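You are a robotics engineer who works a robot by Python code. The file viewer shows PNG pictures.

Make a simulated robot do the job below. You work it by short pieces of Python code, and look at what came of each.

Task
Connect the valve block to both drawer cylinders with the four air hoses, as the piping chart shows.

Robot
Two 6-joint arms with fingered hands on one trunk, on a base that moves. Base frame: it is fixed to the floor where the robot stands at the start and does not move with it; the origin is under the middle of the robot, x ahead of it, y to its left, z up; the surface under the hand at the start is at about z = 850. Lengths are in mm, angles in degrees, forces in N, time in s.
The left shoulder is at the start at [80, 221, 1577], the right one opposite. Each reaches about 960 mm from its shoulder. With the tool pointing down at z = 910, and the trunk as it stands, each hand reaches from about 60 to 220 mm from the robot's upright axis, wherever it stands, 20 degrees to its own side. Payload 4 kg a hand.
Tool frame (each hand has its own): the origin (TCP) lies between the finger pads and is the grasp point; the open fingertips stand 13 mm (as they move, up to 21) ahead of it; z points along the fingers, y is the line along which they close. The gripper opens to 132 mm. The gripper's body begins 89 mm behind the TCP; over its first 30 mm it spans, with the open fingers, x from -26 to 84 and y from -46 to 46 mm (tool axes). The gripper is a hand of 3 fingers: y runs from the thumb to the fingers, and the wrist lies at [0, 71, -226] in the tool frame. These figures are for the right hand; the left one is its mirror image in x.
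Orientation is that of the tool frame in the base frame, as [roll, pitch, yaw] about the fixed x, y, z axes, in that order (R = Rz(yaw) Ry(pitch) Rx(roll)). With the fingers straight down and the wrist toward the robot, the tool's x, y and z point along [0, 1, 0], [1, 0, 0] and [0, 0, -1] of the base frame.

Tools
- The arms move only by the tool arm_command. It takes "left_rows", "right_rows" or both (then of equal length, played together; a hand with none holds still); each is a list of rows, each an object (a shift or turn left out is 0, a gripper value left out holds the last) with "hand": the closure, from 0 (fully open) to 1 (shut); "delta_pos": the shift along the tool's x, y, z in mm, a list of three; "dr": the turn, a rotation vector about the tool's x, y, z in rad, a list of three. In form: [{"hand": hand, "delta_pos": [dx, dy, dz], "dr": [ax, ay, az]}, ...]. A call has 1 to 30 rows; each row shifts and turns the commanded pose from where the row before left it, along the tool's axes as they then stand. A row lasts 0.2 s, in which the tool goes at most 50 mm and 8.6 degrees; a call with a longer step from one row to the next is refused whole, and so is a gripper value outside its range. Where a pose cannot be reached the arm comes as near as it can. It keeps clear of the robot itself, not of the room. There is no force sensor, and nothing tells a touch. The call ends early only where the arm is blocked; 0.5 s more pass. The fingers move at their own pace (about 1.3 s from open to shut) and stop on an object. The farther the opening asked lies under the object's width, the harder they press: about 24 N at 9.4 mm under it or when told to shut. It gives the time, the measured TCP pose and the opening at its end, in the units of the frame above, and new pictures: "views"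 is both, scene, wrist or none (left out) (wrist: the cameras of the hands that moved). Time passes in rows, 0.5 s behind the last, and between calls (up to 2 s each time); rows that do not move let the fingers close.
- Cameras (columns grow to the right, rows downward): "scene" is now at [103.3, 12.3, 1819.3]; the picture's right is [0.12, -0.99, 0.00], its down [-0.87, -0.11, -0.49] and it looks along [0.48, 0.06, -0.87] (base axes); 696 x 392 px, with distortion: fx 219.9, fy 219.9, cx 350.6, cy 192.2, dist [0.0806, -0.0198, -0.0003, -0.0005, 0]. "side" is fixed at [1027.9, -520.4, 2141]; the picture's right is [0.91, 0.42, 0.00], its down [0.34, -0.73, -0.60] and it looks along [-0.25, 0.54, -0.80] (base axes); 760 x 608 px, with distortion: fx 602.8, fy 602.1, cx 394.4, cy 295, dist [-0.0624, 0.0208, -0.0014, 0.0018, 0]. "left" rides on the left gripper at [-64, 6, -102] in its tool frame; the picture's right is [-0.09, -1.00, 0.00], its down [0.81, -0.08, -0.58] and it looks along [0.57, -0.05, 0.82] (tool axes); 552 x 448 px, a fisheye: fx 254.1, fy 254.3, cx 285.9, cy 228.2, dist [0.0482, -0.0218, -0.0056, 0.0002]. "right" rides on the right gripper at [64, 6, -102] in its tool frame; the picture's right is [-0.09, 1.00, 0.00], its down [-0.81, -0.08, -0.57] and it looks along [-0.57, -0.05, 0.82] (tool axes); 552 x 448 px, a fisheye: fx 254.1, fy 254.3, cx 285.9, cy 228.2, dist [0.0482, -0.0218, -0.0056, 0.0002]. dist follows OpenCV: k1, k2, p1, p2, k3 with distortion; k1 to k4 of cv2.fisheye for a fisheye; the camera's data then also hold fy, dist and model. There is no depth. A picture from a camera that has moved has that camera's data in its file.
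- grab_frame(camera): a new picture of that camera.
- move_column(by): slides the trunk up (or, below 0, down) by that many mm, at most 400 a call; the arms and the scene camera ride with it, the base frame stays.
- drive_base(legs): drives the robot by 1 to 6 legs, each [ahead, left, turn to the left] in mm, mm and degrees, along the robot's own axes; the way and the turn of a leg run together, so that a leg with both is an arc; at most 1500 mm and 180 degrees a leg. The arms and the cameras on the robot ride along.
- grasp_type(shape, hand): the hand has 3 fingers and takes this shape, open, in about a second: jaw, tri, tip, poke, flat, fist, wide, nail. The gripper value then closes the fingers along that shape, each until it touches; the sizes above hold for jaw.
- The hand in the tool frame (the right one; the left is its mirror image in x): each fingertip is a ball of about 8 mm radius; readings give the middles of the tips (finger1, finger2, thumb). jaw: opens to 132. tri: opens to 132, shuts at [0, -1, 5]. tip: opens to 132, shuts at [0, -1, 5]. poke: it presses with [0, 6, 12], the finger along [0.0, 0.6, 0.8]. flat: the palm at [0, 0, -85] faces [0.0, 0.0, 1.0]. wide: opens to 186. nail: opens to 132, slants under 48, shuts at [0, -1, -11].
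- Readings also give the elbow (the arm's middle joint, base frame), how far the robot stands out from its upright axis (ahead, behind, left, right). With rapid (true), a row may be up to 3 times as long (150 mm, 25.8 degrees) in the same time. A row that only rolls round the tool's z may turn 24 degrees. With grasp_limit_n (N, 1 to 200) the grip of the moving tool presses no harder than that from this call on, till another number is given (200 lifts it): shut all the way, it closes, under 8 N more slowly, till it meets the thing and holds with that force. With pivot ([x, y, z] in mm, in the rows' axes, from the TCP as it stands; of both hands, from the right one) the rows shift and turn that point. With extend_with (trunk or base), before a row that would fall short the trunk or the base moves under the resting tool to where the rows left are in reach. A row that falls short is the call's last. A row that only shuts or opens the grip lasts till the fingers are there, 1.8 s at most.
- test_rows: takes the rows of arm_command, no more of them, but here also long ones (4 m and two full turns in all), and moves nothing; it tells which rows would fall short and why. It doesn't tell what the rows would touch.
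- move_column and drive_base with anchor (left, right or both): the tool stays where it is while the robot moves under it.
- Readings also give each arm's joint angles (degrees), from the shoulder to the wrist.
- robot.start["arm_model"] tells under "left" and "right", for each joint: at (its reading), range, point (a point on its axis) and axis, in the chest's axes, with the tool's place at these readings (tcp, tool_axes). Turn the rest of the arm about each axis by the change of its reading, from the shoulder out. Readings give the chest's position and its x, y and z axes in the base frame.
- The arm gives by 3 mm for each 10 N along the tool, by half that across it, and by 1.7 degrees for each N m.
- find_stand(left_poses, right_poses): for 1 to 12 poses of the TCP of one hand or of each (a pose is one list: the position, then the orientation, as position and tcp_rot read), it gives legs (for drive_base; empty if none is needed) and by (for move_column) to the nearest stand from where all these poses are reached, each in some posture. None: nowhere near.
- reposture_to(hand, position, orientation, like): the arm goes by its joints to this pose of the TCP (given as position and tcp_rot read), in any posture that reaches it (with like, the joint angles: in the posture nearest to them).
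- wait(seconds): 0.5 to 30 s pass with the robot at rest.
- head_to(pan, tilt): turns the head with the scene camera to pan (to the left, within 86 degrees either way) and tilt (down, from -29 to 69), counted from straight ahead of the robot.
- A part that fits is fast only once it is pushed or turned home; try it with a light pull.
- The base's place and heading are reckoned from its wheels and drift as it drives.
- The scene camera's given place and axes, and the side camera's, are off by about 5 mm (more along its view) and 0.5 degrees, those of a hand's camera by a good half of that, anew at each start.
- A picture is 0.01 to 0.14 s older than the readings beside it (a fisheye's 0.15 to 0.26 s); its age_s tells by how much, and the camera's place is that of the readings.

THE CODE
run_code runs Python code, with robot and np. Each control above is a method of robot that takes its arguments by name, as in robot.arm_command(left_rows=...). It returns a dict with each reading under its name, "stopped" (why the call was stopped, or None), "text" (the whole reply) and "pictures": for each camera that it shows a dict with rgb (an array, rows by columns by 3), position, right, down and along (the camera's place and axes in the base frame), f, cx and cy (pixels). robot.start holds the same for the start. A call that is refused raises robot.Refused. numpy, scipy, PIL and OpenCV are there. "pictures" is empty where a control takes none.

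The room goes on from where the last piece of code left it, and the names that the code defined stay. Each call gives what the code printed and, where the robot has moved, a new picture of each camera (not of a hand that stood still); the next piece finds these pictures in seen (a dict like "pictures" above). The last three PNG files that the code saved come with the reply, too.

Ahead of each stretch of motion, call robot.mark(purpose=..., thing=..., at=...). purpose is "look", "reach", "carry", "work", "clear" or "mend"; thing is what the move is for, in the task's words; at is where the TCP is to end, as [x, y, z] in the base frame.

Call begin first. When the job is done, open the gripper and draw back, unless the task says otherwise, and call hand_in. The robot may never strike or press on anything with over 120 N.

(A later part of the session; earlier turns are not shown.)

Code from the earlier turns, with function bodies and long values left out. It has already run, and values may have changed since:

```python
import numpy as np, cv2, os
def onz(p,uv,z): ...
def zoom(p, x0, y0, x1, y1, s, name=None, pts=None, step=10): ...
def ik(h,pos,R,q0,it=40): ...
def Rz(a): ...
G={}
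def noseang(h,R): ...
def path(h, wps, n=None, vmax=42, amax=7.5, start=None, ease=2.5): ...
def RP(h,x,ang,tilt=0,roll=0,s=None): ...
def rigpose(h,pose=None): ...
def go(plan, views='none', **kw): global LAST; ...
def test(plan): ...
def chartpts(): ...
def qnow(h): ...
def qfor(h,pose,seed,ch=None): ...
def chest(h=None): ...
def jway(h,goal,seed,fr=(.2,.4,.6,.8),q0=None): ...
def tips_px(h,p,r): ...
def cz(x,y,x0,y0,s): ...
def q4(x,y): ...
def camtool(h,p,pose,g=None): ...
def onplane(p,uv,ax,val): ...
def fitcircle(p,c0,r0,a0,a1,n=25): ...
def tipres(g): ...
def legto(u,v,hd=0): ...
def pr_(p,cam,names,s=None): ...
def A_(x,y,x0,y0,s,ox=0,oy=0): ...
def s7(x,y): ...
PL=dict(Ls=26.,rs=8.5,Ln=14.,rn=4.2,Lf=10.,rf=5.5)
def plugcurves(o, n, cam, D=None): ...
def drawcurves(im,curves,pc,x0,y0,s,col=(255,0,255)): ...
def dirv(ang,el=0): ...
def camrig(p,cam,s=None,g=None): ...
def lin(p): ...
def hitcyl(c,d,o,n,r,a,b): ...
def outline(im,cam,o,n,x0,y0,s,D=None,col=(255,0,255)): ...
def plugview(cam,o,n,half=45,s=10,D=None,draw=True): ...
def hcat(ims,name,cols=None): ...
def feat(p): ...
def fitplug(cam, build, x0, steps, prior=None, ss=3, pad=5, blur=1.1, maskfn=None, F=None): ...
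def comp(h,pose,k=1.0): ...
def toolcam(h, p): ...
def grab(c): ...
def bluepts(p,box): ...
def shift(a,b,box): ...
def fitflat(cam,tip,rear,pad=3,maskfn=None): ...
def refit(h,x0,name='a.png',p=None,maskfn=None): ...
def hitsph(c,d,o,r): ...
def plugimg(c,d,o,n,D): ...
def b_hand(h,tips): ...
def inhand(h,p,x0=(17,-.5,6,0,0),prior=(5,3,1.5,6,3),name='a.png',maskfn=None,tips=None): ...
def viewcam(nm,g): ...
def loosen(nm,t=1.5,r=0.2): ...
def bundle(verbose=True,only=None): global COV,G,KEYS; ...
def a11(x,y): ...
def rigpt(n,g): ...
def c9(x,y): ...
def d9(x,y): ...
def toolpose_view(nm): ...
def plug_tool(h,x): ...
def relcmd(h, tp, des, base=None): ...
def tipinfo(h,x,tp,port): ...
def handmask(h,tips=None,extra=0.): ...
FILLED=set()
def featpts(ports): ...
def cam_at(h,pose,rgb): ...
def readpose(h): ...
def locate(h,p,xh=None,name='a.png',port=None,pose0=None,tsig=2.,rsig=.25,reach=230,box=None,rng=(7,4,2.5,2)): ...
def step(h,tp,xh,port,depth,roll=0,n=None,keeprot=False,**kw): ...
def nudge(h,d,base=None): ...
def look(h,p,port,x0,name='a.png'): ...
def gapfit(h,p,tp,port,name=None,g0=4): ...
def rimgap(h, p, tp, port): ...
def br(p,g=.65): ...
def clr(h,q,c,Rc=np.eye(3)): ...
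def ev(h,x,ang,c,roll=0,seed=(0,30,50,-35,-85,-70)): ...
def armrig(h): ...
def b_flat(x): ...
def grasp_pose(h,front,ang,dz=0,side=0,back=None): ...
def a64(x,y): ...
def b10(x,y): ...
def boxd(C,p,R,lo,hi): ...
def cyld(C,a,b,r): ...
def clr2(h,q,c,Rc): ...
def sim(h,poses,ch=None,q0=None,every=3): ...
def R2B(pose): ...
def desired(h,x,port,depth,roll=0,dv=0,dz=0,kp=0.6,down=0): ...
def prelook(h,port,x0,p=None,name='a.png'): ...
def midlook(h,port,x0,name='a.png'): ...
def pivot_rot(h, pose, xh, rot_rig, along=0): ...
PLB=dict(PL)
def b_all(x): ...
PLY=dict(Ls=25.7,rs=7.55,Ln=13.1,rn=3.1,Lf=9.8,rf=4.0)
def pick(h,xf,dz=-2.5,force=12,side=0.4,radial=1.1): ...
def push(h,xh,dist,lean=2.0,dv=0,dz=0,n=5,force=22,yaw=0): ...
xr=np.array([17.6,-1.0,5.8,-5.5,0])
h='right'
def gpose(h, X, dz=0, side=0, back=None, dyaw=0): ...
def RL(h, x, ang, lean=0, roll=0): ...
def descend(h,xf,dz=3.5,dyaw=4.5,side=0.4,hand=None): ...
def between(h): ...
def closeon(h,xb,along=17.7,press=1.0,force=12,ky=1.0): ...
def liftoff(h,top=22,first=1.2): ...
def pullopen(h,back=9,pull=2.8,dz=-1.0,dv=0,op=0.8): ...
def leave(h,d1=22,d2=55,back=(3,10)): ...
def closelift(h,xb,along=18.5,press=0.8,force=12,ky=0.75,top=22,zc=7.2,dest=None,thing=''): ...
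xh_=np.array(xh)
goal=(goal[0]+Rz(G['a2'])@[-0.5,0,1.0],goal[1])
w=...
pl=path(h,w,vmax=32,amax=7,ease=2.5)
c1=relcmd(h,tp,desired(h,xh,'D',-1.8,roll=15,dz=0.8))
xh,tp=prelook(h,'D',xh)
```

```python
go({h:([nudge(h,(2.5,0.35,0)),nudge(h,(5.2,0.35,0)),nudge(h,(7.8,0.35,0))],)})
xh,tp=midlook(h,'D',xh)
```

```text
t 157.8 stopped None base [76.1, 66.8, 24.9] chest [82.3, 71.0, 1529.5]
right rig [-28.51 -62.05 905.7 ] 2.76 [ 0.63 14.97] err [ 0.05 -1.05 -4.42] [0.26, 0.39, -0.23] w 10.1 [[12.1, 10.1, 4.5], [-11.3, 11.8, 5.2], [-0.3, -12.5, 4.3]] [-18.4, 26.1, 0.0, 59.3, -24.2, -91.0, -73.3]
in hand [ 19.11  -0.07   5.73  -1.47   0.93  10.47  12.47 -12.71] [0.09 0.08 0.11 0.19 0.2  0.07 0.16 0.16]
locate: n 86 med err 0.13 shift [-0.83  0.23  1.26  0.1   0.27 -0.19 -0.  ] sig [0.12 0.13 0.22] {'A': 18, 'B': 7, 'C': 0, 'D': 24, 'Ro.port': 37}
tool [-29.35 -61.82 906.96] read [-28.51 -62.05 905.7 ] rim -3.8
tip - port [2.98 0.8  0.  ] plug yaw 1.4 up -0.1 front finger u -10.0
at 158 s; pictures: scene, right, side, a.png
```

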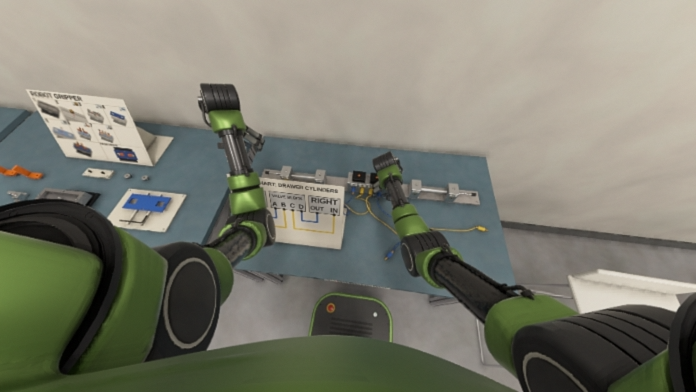

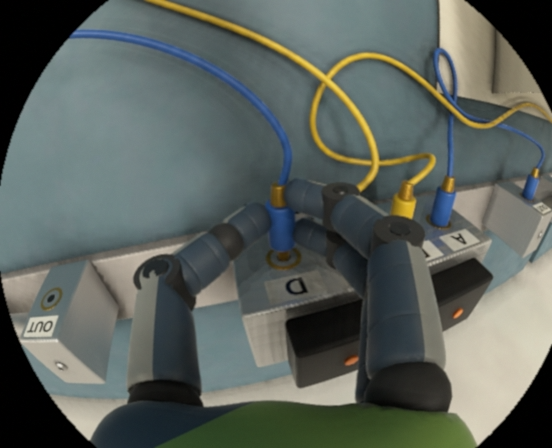

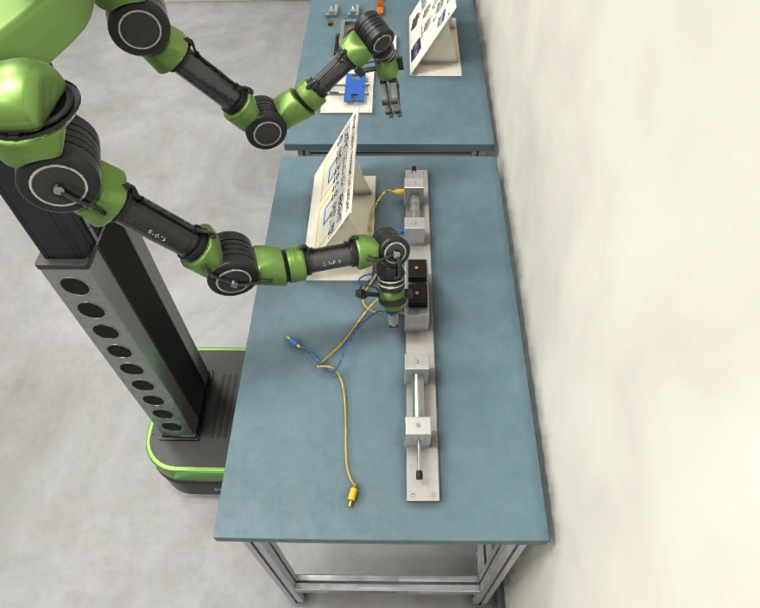

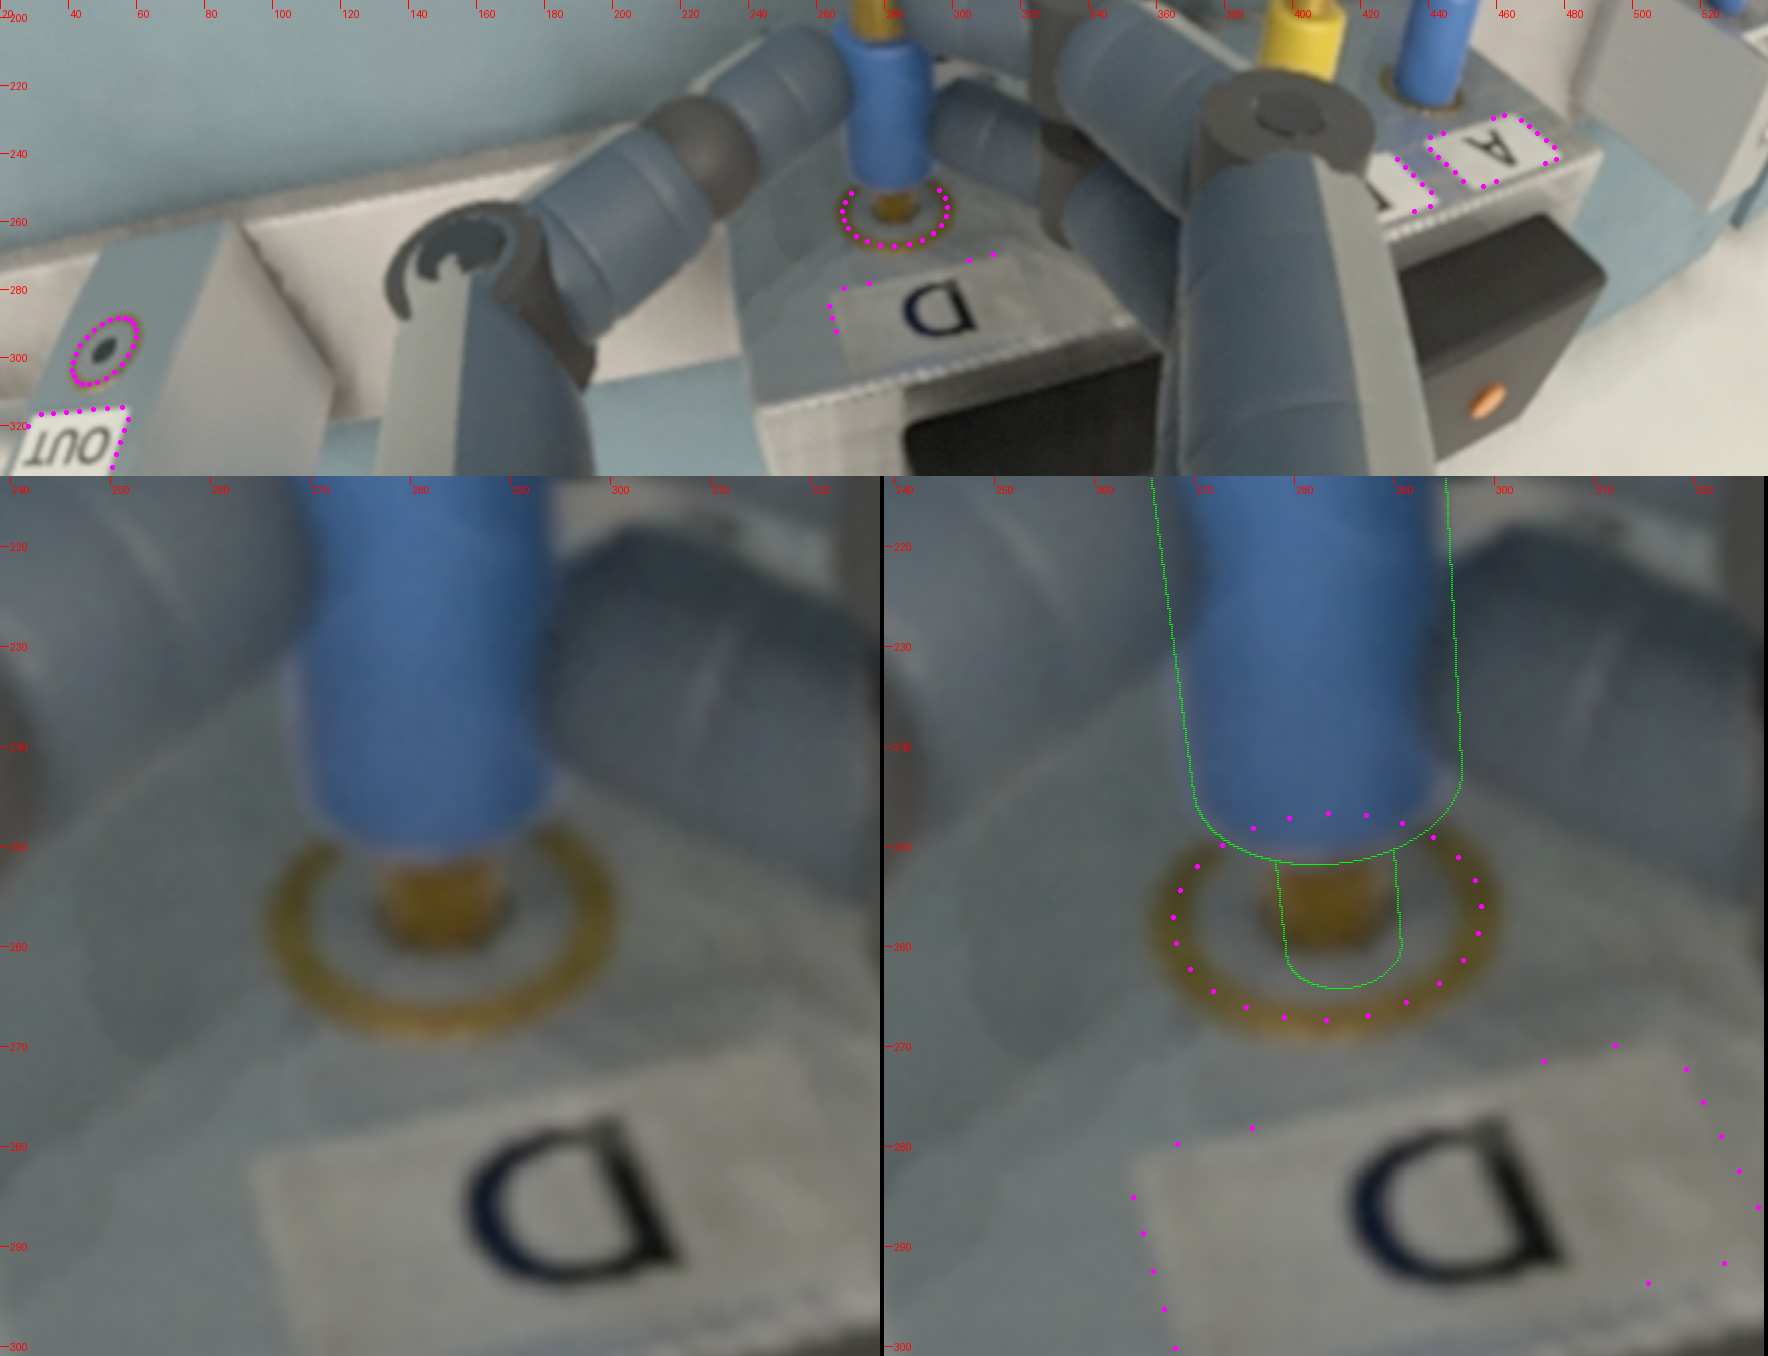

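```python
push(h,xh,17.5,lean=0.7,dv=-0.1,dz=0.2,force=21,yaw=0.8)
xh2,tp=midlook(h,'D',xh)
```

```text
t 159.4 stopped None base [76.0, 66.8, 24.9] chest [78.5, 70.0, 1529.9]
right rig [-18.2  -62.91 904.5 ] 3.66 [ 0.29 15.07] err [-6.23 -4.54 -5.58] [-0.01, 1.16, -0.13] w 11.3 [[11.5, 11.5, 3.6], [-11.8, 12.4, 4.3], [-0.1, -12.6, 1.7]] [-17.9, 28.8, 0.0, 54.5, -24.4, -88.7, -73.7]
in hand [ 18.23   0.46   5.72  -1.84   0.32  11.27  13.05 -12.  ] [0.1  0.08 0.11 0.2  0.22 0.07 0.15 0.1 ]
locate: n 78 med err 0.23 shift [ 0.85  0.6   1.72 -0.06  0.14 -0.27  0.05] sig [0.11 0.16 0.15] {'A': 18, 'B': 9, 'C': 0, 'D': 16, 'Ro.port': 35}
tool [-17.36 -62.31 906.22] read [-18.2  -62.91 904.5 ] rim 7.9
tip - port [14.03  1.1  -0.5 ] plug yaw 1.7 up 0.4 front finger u 1.8
at 159 s; pictures: scene, right, side, a.png
```

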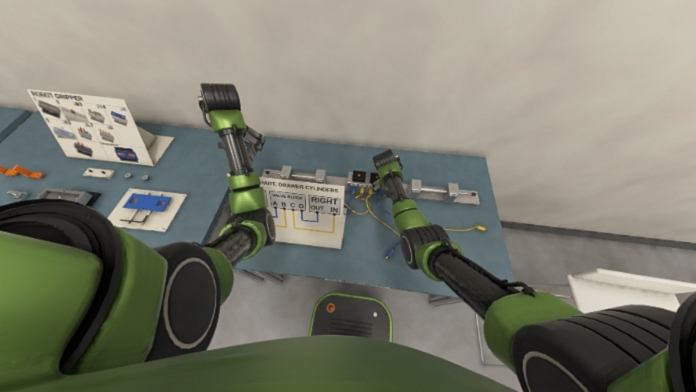

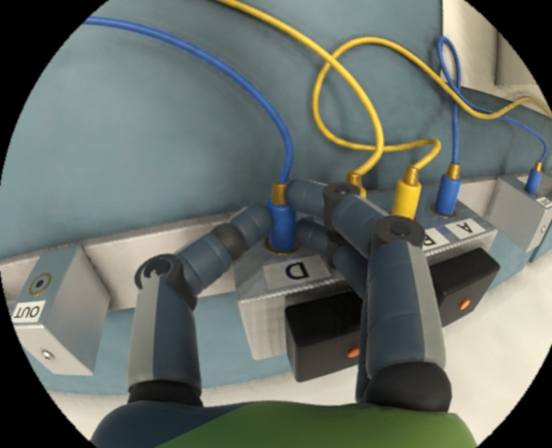

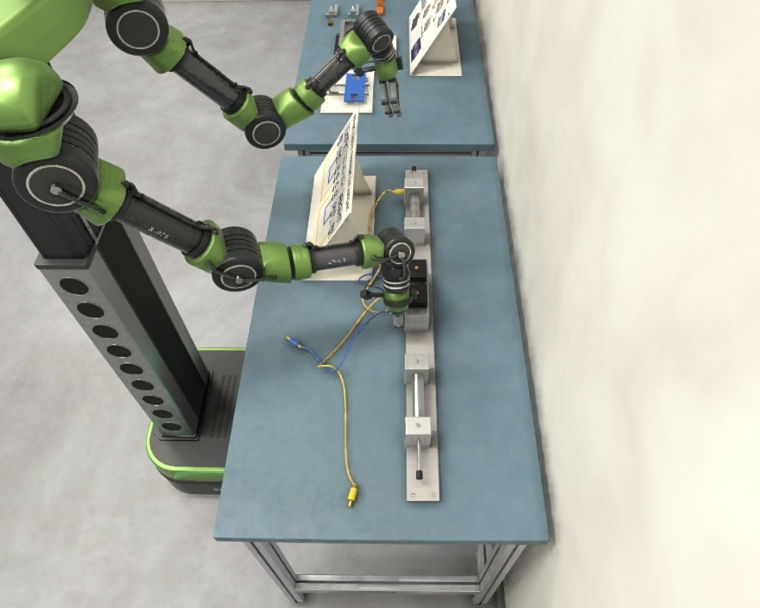

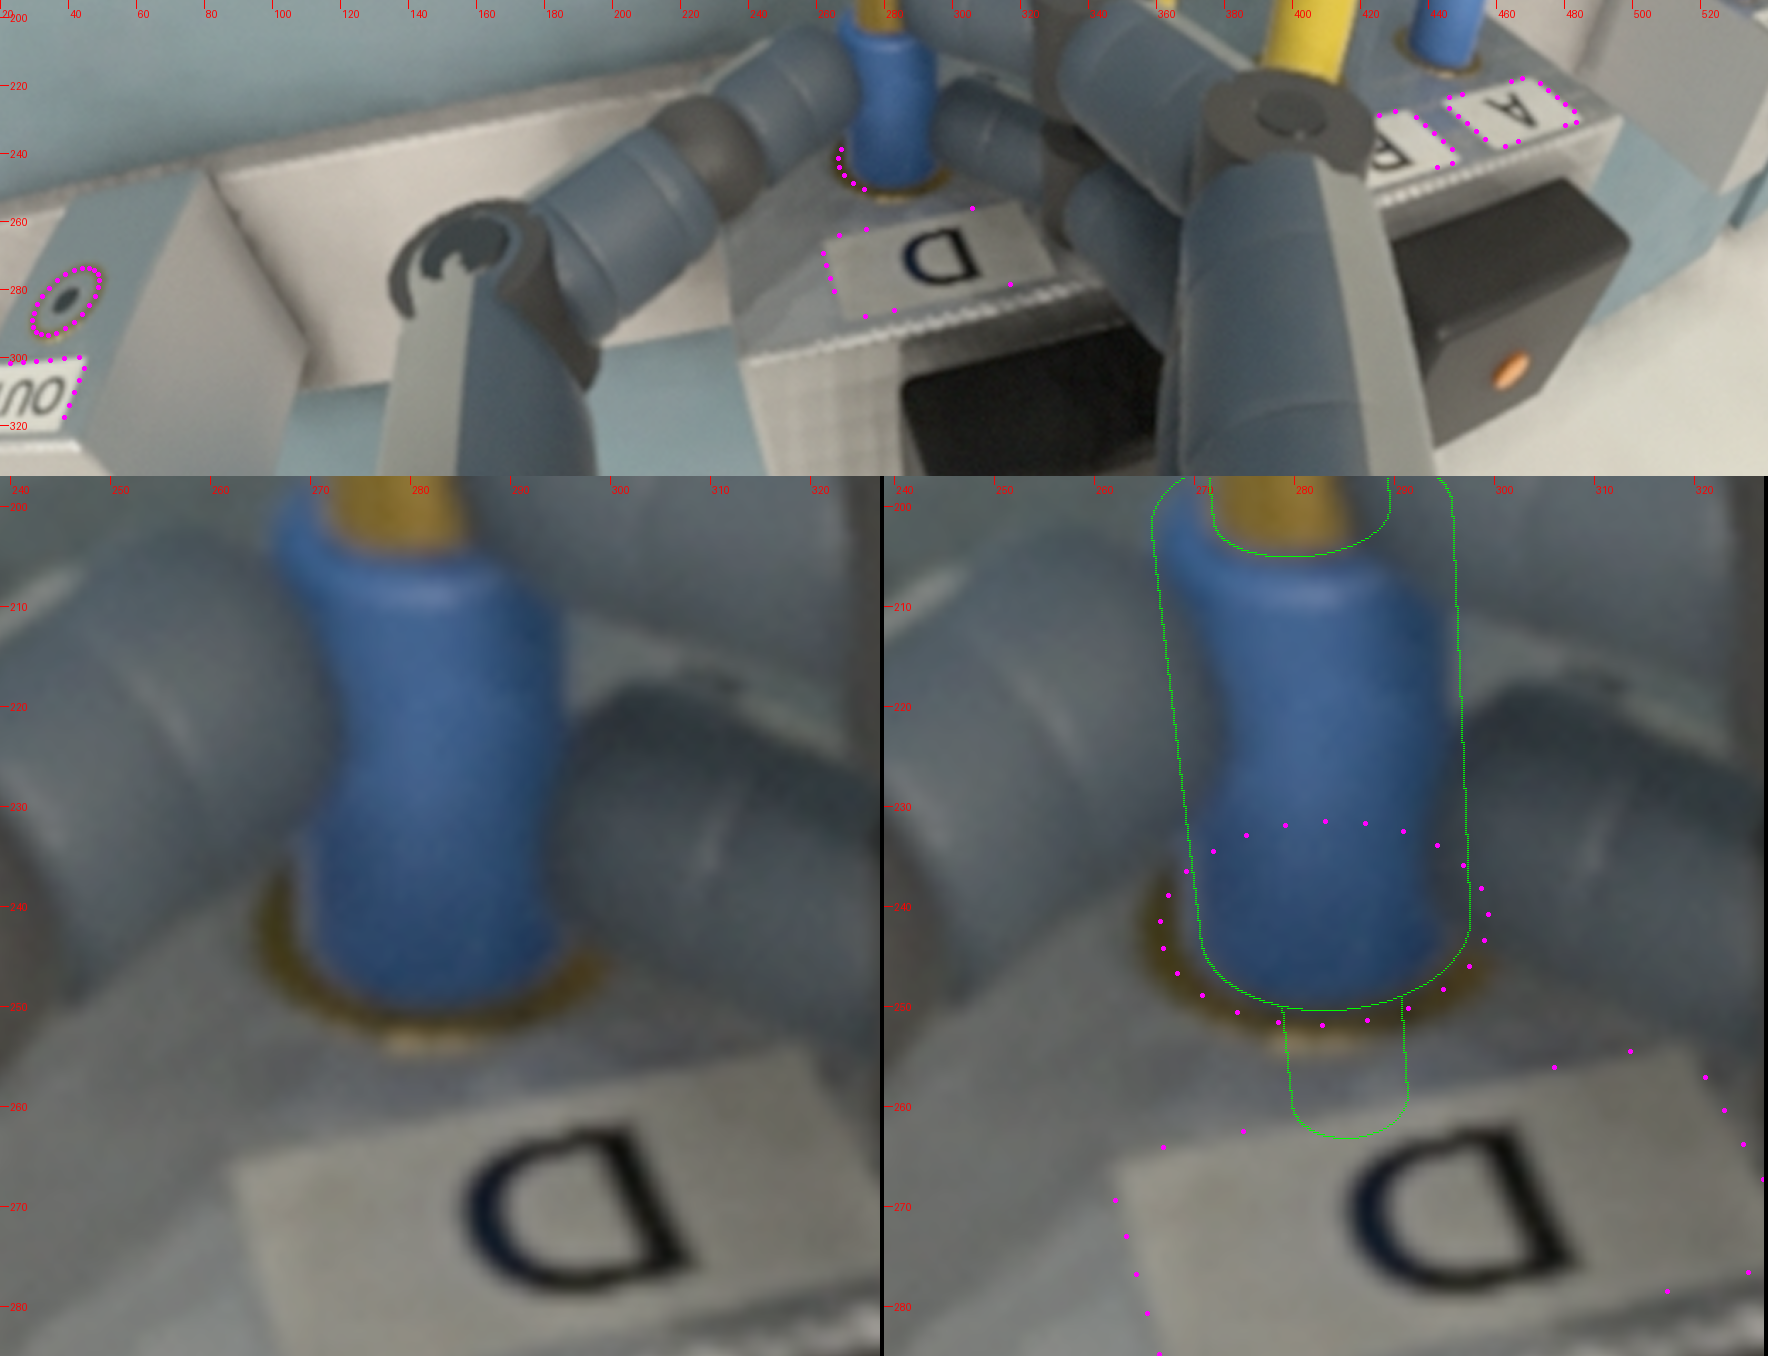

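```python
robot.mark(purpose='work',thing='light pull on the blue plug in port D',at=[float(x) for x in nudge(h,(-12,0,-1.5))[0]])
pp=pullopen(h,back=9.5,dz=-2,dv=-0.3,op=0.82)
p=grab(h);tp=locate(h,p,None,port='D',name='a.png');print('rim',rimgap(h,p,tp,'D'));gapfit(h,p,tp,'D',g0=1)
FILLED.add('D')
ps=grab('side');hcat([zoom(ps,275,290,395,400,8.5,step=10),zoom(ps,325,465,385,525,12,step=10)],'b.png')
```

```text
t 160.4 stopped None base [76.5, 66.9, 24.9] chest [83.7, 70.9, 1530.5]
right rig [-20.48 -63.28 905.1 ] 3.36 [ 1.25 15.02] err [ 2.88 -0.35 -2.98] [0.33, 0.32, -0.43] w 10.5 [[12.4, 11.6, 5.1], [-11.8, 12.4, 4.3], [-0.3, -12.6, 2.8]] [-18.2, 26.9, 0.0, 57.9, -24.6, -89.4, -73.3]
t 161.6 stopped None base [76.1, 66.8, 24.9] chest [82.4, 73.0, 1529.8]
right rig [-21.98 -62.24 905.5 ] 3.46 [ 1.02 15.11] err [ 1.08 -0.05 -2.58] [0.32, 0.55, -0.33] w 23.8 [[11.9, 20.4, 4.4], [-11.5, 19.5, 4.2], [-0.5, -21.5, 4.8]] [-18.3, 26.8, 0.0, 57.9, -24.5, -89.4, -73.3]
locate: n 88 med err 0.17 shift [ 0.81  1.06 -0.14 -0.01  0.09 -0.17  0.09] sig [0.12 0.1  0.15] {'A': 18, 'B': 3, 'C': 0, 'D': 32, 'Ro.port': 35}
rim 7.499999999999952
gap 0.95 dv -0.20 yaw 0.2 up -2.6 [0.12 0.08 0.2  0.33]
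at 162 s; pictures: scene, right, side, a.png
```

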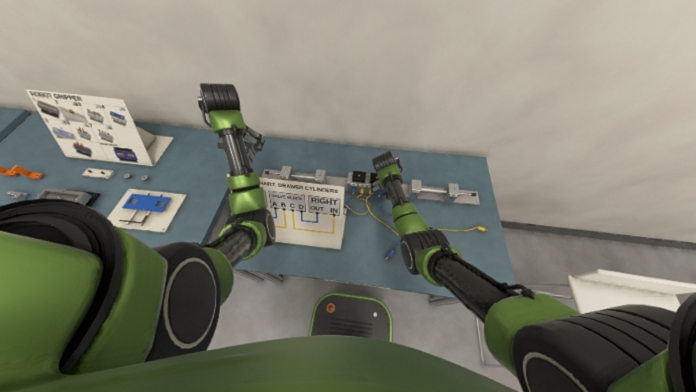

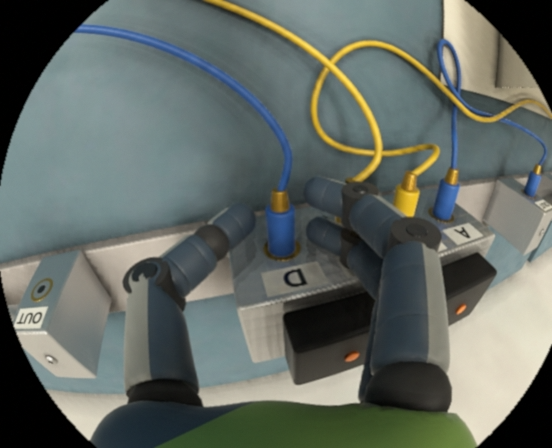

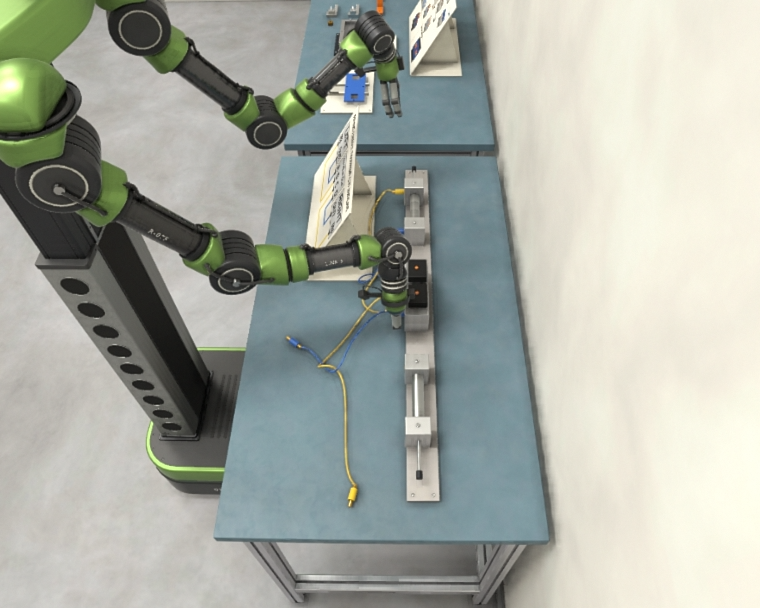

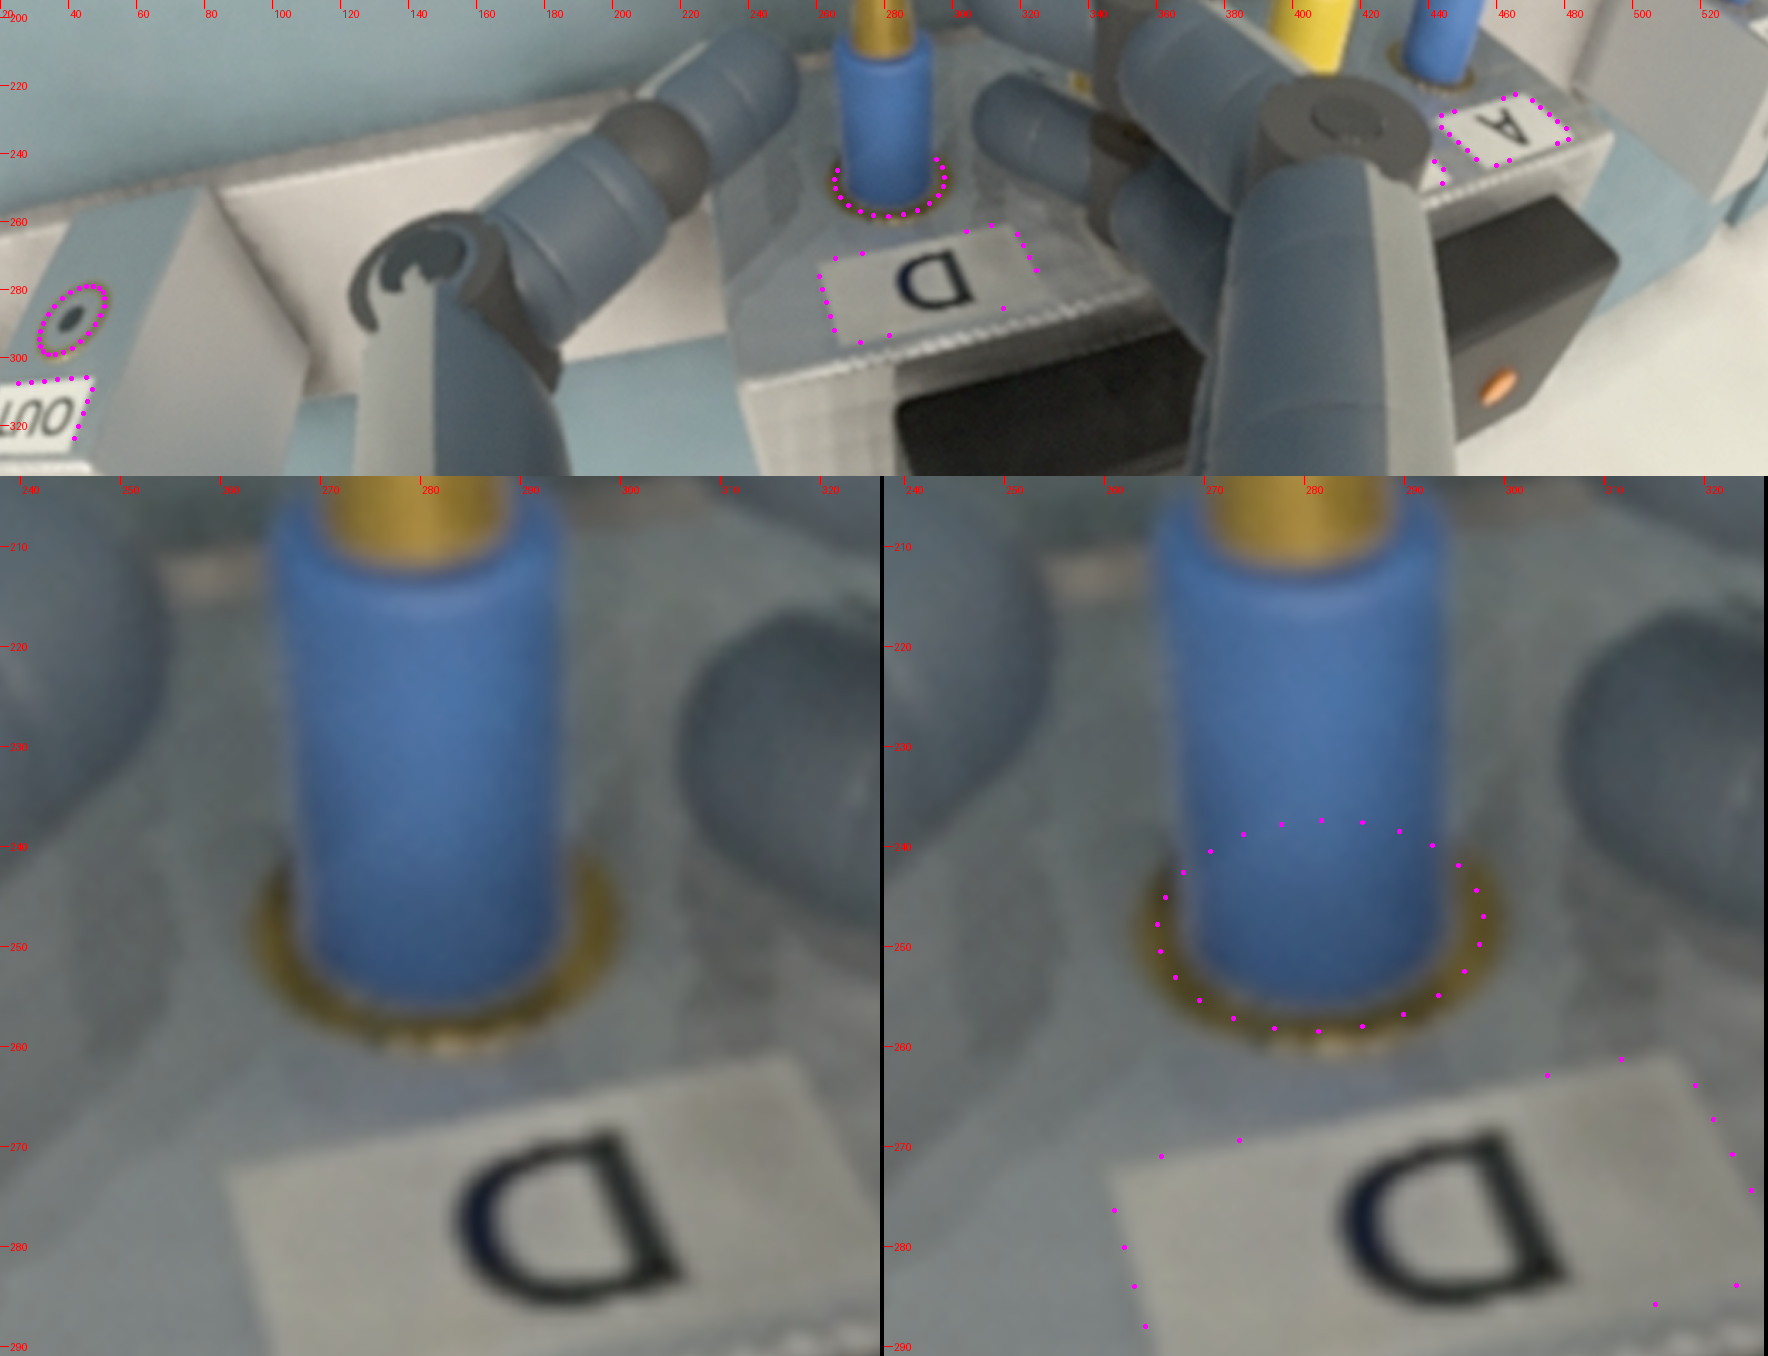

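```python
ps=grab('side');hcat([zoom(ps,275,290,395,400,8,step=10),zoom(ps,325,465,385,525,12,step=10)],'a.png')
```

```text
at 162 s; pictures: a.png
```

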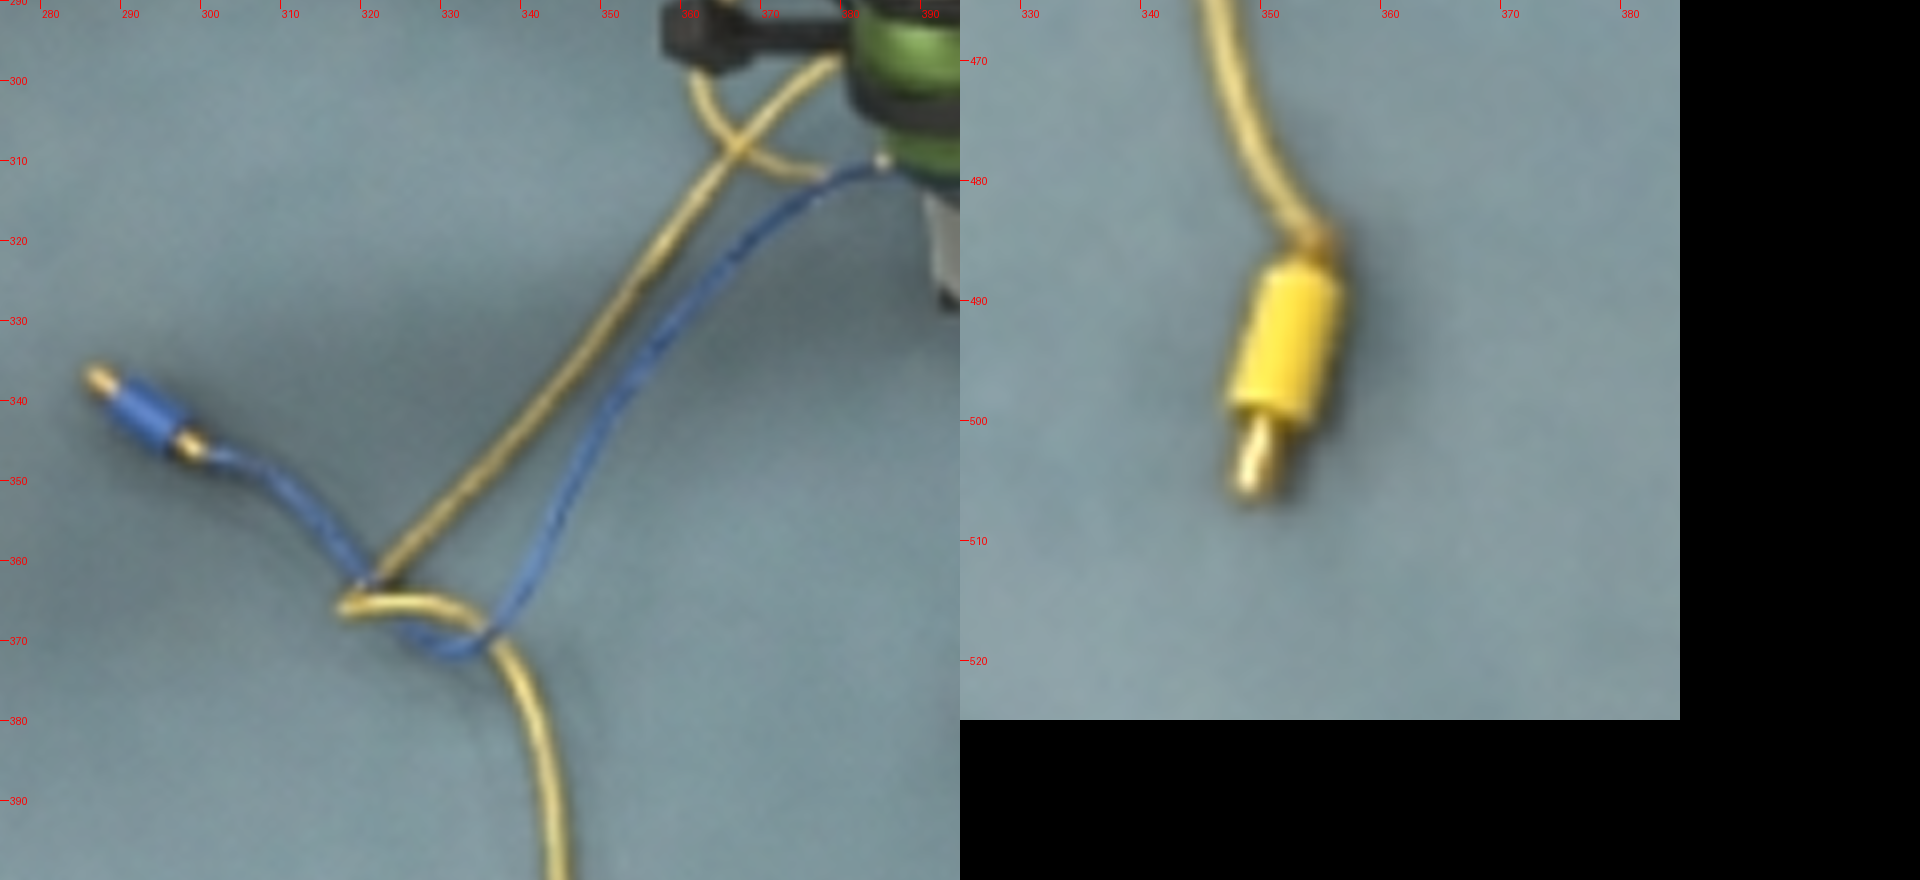

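```python
cs=camrig(ps,'side',0)
PL.update(PLB);B2A=fitflat(cs,(286,336),(300.5,346.5))
PL.update(PLY);Y2B=fitflat(cs,(348.8,506.5),(354.5,483.5));PL.update(PLB)
print(B2A,Y2B)
c,Rc=chest(h)
for nm,X in(('b2a',B2A),('y2b',Y2B)):
  for dzc in(0,30,55,-40):
    for dz in(0,32):
        ps_=gpose(h,X,dz=dz,dyaw=4.5);best=None;cc_=c+[0,0,dzc]
        for seed in([25,30,60,-38,-95,-70],[25,30,60,-10,-95,0],[-30,30,50,20,-80,-150],[0,30,50,0,-80,0],[0,-10,100,0,-60,150]):
            q,e=ik(h,(ps_[0]-cc_)@Rc,Rc.T@ps_[1],seed,80)
            if best is None or e<best[1]-.1: best=(q,e)
        print(nm,dzc,dz,best[0].round(0),'err %.1f'%best[1])
hp=np.array([[378,312],[360,328],[345,353],[336,369],[331,371],[321,362],[310,350],[300.5,346.5]]);H=onz(cs,hp,858);print(H.round(0),np.linalg.norm(np.diff(H,axis=0),axis=1).sum())
```

```text
[-287.45 -113.27  141.44] [-113.99 -518.98 -100.8 ]
b2a 0 0 [-10. -21. 105.  33. -58. 123.] err 0.0
b2a 0 32 [-10. -22. 111.  31. -63. 126.] err 0.0
b2a 30 0 [-10. -20.  99.  35. -54. 119.] err 0.0
b2a 30 32 [-10. -21. 105.  33. -59. 123.] err 0.0
b2a 55 0 [-10. -19.  94.  37. -51. 116.] err 0.0
b2a 55 32 [-10. -20. 100.  34. -55. 120.] err 0.0
b2a -40 0 [-10. -22. 112.  31. -64. 127.] err 0.0
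b2a -40 32 [-10. -23. 118.  30. -68. 129.] err 0.0
y2b 0 0 [ 29.  53.   2. -15. -89. -18.] err 4.9
y2b 0 32 [  29.   38.   35.  -16. -110.  -24.] err 0.0
y2b 30 0 [  30.   36.   31.  -15. -103.  -22.] err 21.8
y2b 30 32 [ 29.  52.   3. -15. -92. -19.] err 3.7
y2b 55 0 [  29.   37.   26.  -14. -100.  -21.] err 39.1
y2b 55 32 [  29.   38.   29.  -15. -103.  -22.] err 18.5
y2b -40 0 [  29.   37.   38.  -16. -112.  -24.] err 0.0
y2b -40 32 [  29.   35.   49.  -17. -115.  -27.] err 25.6
[[ -68.  -27.  858.]
 [-112.  -77.  858.]
 [-147. -152.  858.]
 [-166. -198.  858.]
 [-178. -203.  858.]
 [-204. -178.  858.]
 [-235. -144.  858.]
 [-259. -134.  858.]] 321.61175911598264
at 162 s; pictures: none, as the robot has not moved
```

```python
g0=gpose(h,B2A,dz=32,dyaw=4.5)
lv=leave(h,d1=22,d2=45)
w=[lv[0],RL(h,(-45,-85,952),-15,6,14),RL(h,(-105,-120,965),-65,26,4),RL(h,(-165,-135,960),-115,30),RL(h,(-225,-135,945),-165,15),RL(h,(-262,-127,920),-200,3),g0]
pl=path(h,w,vmax=30,amax=8.5,ease=1.6);print(len(pl));qr=sim(h,pl,every=2)
if len(pl)<=30: test({h:(pl,)})
gs=nudge(h,(0,0,-12),g0);qs=qfor(h,gs,qr,chest(h))
goal=R2B(desired(h,xr,'Ro.port',-8,roll=8,dz=1))
wc=[RP(h,(-272,-135,905),156,0,0),RL(h,(-265,-190,935),195,14),RL(h,(-215,-255,950),245,30),RL(h,(-145,-275,950),295,27,3),RL(h,(-90,-250,940),340,10,7),RP(h,(-57,-228,924),360,0,8),goal]
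plc=path(h,wc,vmax=36,amax=8.5,ease=1.6,start=gs);print(len(plc));sim(h,plc,q0=qs,every=2)
```

```text
29
0 [-24. -64. 920.] [-18.  26.  62. -25. -92. -75.] err 0.0 chart wr 123
2 [-39. -80. 948.] [ -18.   21.   75.  -25. -102.  -65.] err 0.0 chart wr 138
4 [-57. -94. 957.] [ -17.   15.   83.  -22. -108.  -50.] err 0.0 chart cam 141
6 [ -76. -106.  962.] [ -17.   10.   91.  -19. -112.  -34.] err 0.0 chart cam 130
8 [ -96. -116.  965.] [ -18.    6.   97.  -15. -113.  -16.] err 0.0 chart cam 121
10 [-115. -124.  965.] [ -17.    2.  101.   -7. -114.    1.] err 0.0 chart cam 120
12 [-136. -130.  963.] [ -14.   -2.  105.    4. -113.   15.] err 0.0 chart cam 127
14 [-156. -134.  961.] [ -11.   -6.  109.   13. -109.   29.] err 0.0 chart cam 132
16 [-175. -136.  958.] [  -9.   -9.  111.   22. -105.   43.] err 0.0 chart cam 140
18 [-195. -137.  954.] [  -7.  -11.  112.   29. -101.   57.] err 0.0 chart cam 153
20 [-214. -136.  949.] [ -5. -14. 113.  35. -96.  70.] err 0.0 chart hand 153
22 [-232. -134.  942.] [ -5. -17. 114.  38. -89.  83.] err 0.0 chart hand 153
24 [-249. -130.  932.] [ -6. -19. 114.  38. -80.  99.] err 0.0 chart hand 152
26 [-264. -127.  917.] [ -7. -21. 113.  36. -71. 114.] err 0.0 chart hand 144
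28 [-273. -125.  897.] [-10. -22. 111.  31. -63. 126.] err 0.0 chart hand 142
every row is in reach
right fingertips at the last pose, as now bent (base frame): [[461.0, 87.0, 890.0], [438.0, 91.0, 890.0], [456.0, 129.0, 890.0]]
29
0 [-273. -128.  893.] [ -8. -22. 110.  33. -65. 121.] err 0.0 chart hand 145
2 [-271. -147.  915.] [ -3. -21. 113.  38. -78. 103.] err 0.0 chart hand 167
4 [-270. -170.  928.] [  3. -22. 116.  39. -89.  84.] err 0.0 chart hand 193
6 [-264. -192.  936.] [  8. -21. 116.  38. -99.  65.] err 0.0 chart hand 209
8 [-253. -215.  942.] [  10.  -19.  117.   31. -105.   49.] err 0.0 chart hand 232
10 [-237. -237.  948.] [  12.  -18.  117.   24. -109.   31.] err 0.0 chart cam 252
12 [-217. -254.  950.] [  13.  -16.  116.   15. -110.   13.] err 0.0 chart cam 261
14 [-194. -263.  950.] [  10.  -12.  113.    5. -111.   -1.] err 0.0 chart cam 264
16 [-169. -271.  950.] [   7.   -8.  109.   -5. -110.  -15.] err 0.0 chart cam 267
18 [-147. -275.  950.] [   5.   -6.  107.  -15. -107.  -28.] err 0.0 chart cam 272
20 [-129. -272.  949.] [   3.   -2.  102.  -21. -106.  -44.] err 0.0 chart cam 281
22 [-110. -262.  945.] [   1.    3.   97.  -27. -104.  -58.] err 0.0 chart wr 271
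24 [ -90. -250.  940.] [  -2.    7.   91.  -31. -100.  -71.] err 0.0 chart wr 248
26 [ -67. -234.  930.] [ -3.  14.  81. -32. -96. -84.] err 0.0 chart wr 236
28 [ -39. -221.  908.] [ -5.  19.  70. -32. -88. -90.] err 0.0 chart wr 226
at 162 s; pictures: scene, side
```

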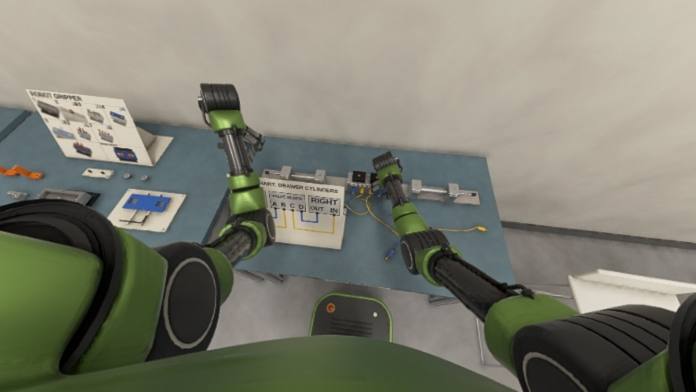

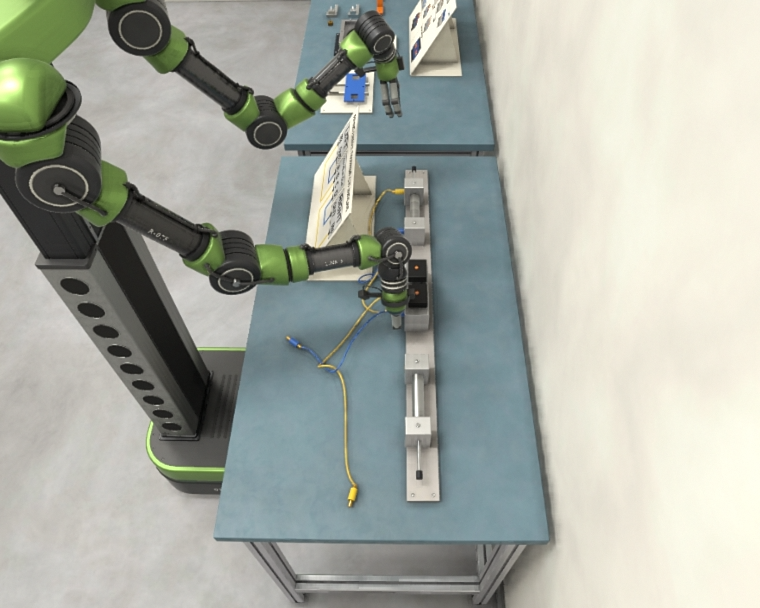

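```python
w=[lv[0],RL(h,(-45,-85,952),-15,8,14),RL(h,(-105,-120,963),-65,30,4),RL(h,(-165,-135,958),-115,33),RL(h,(-225,-135,945),-165,16),RL(h,(-262,-127,920),-200,3),g0]
pl=path(h,w,vmax=30,amax=8.5,ease=1.6);print(len(pl));qr=sim(h,pl,every=4)
robot.mark(purpose='reach',thing='free plug of the second blue air hose (for RIGHT OUT)',at=[float(x) for x in gpose(h,B2A)[0]])
go({h:(pl,)})
xf=refit(h,B2A,p=grab(h))
```

```text
29
0 [-24. -64. 920.] [-18.  26.  62. -25. -92. -75.] err 0.0 chart wr 123
4 [-57. -94. 956.] [ -18.   14.   85.  -23. -106.  -50.] err 0.0 chart cam 141
8 [ -96. -116.  963.] [ -18.    3.   98.  -15. -110.  -15.] err 0.0 chart cam 121
12 [-135. -130.  961.] [ -15.   -4.  106.    3. -109.   15.] err 0.0 chart cam 127
16 [-175. -136.  957.] [ -10.  -11.  112.   21. -101.   42.] err 0.0 chart cam 141
20 [-214. -136.  949.] [ -6. -15. 114.  34. -94.  69.] err 0.0 chart hand 152
24 [-249. -130.  932.] [ -6. -19. 114.  38. -80.  98.] err 0.0 chart hand 152
28 [-273. -125.  897.] [-10. -22. 111.  31. -63. 126.] err 0.0 chart hand 142
t 168.0 stopped None base [76.2, 66.8, 24.9] chest [82.0, 71.0, 1529.3]
right rig [-272.54 -125.15  895.7 ] 145.76 [-0.22  0.39] err [ 0.55 -0.14 -1.1 ] [0.26, 0.36, -0.19] w 24.6 [[11.9, 20.4, 4.4], [-11.5, 19.5, 4.2], [0.9, -20.1, 4.4]] [-9.2, -21.8, 0.0, 110.4, 32.1, -62.6, 125.0]
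flat [-288.09 -116.91  142.32] [0.03 0.03 0.09]
at 168 s; pictures: scene, right, side, a.png
```

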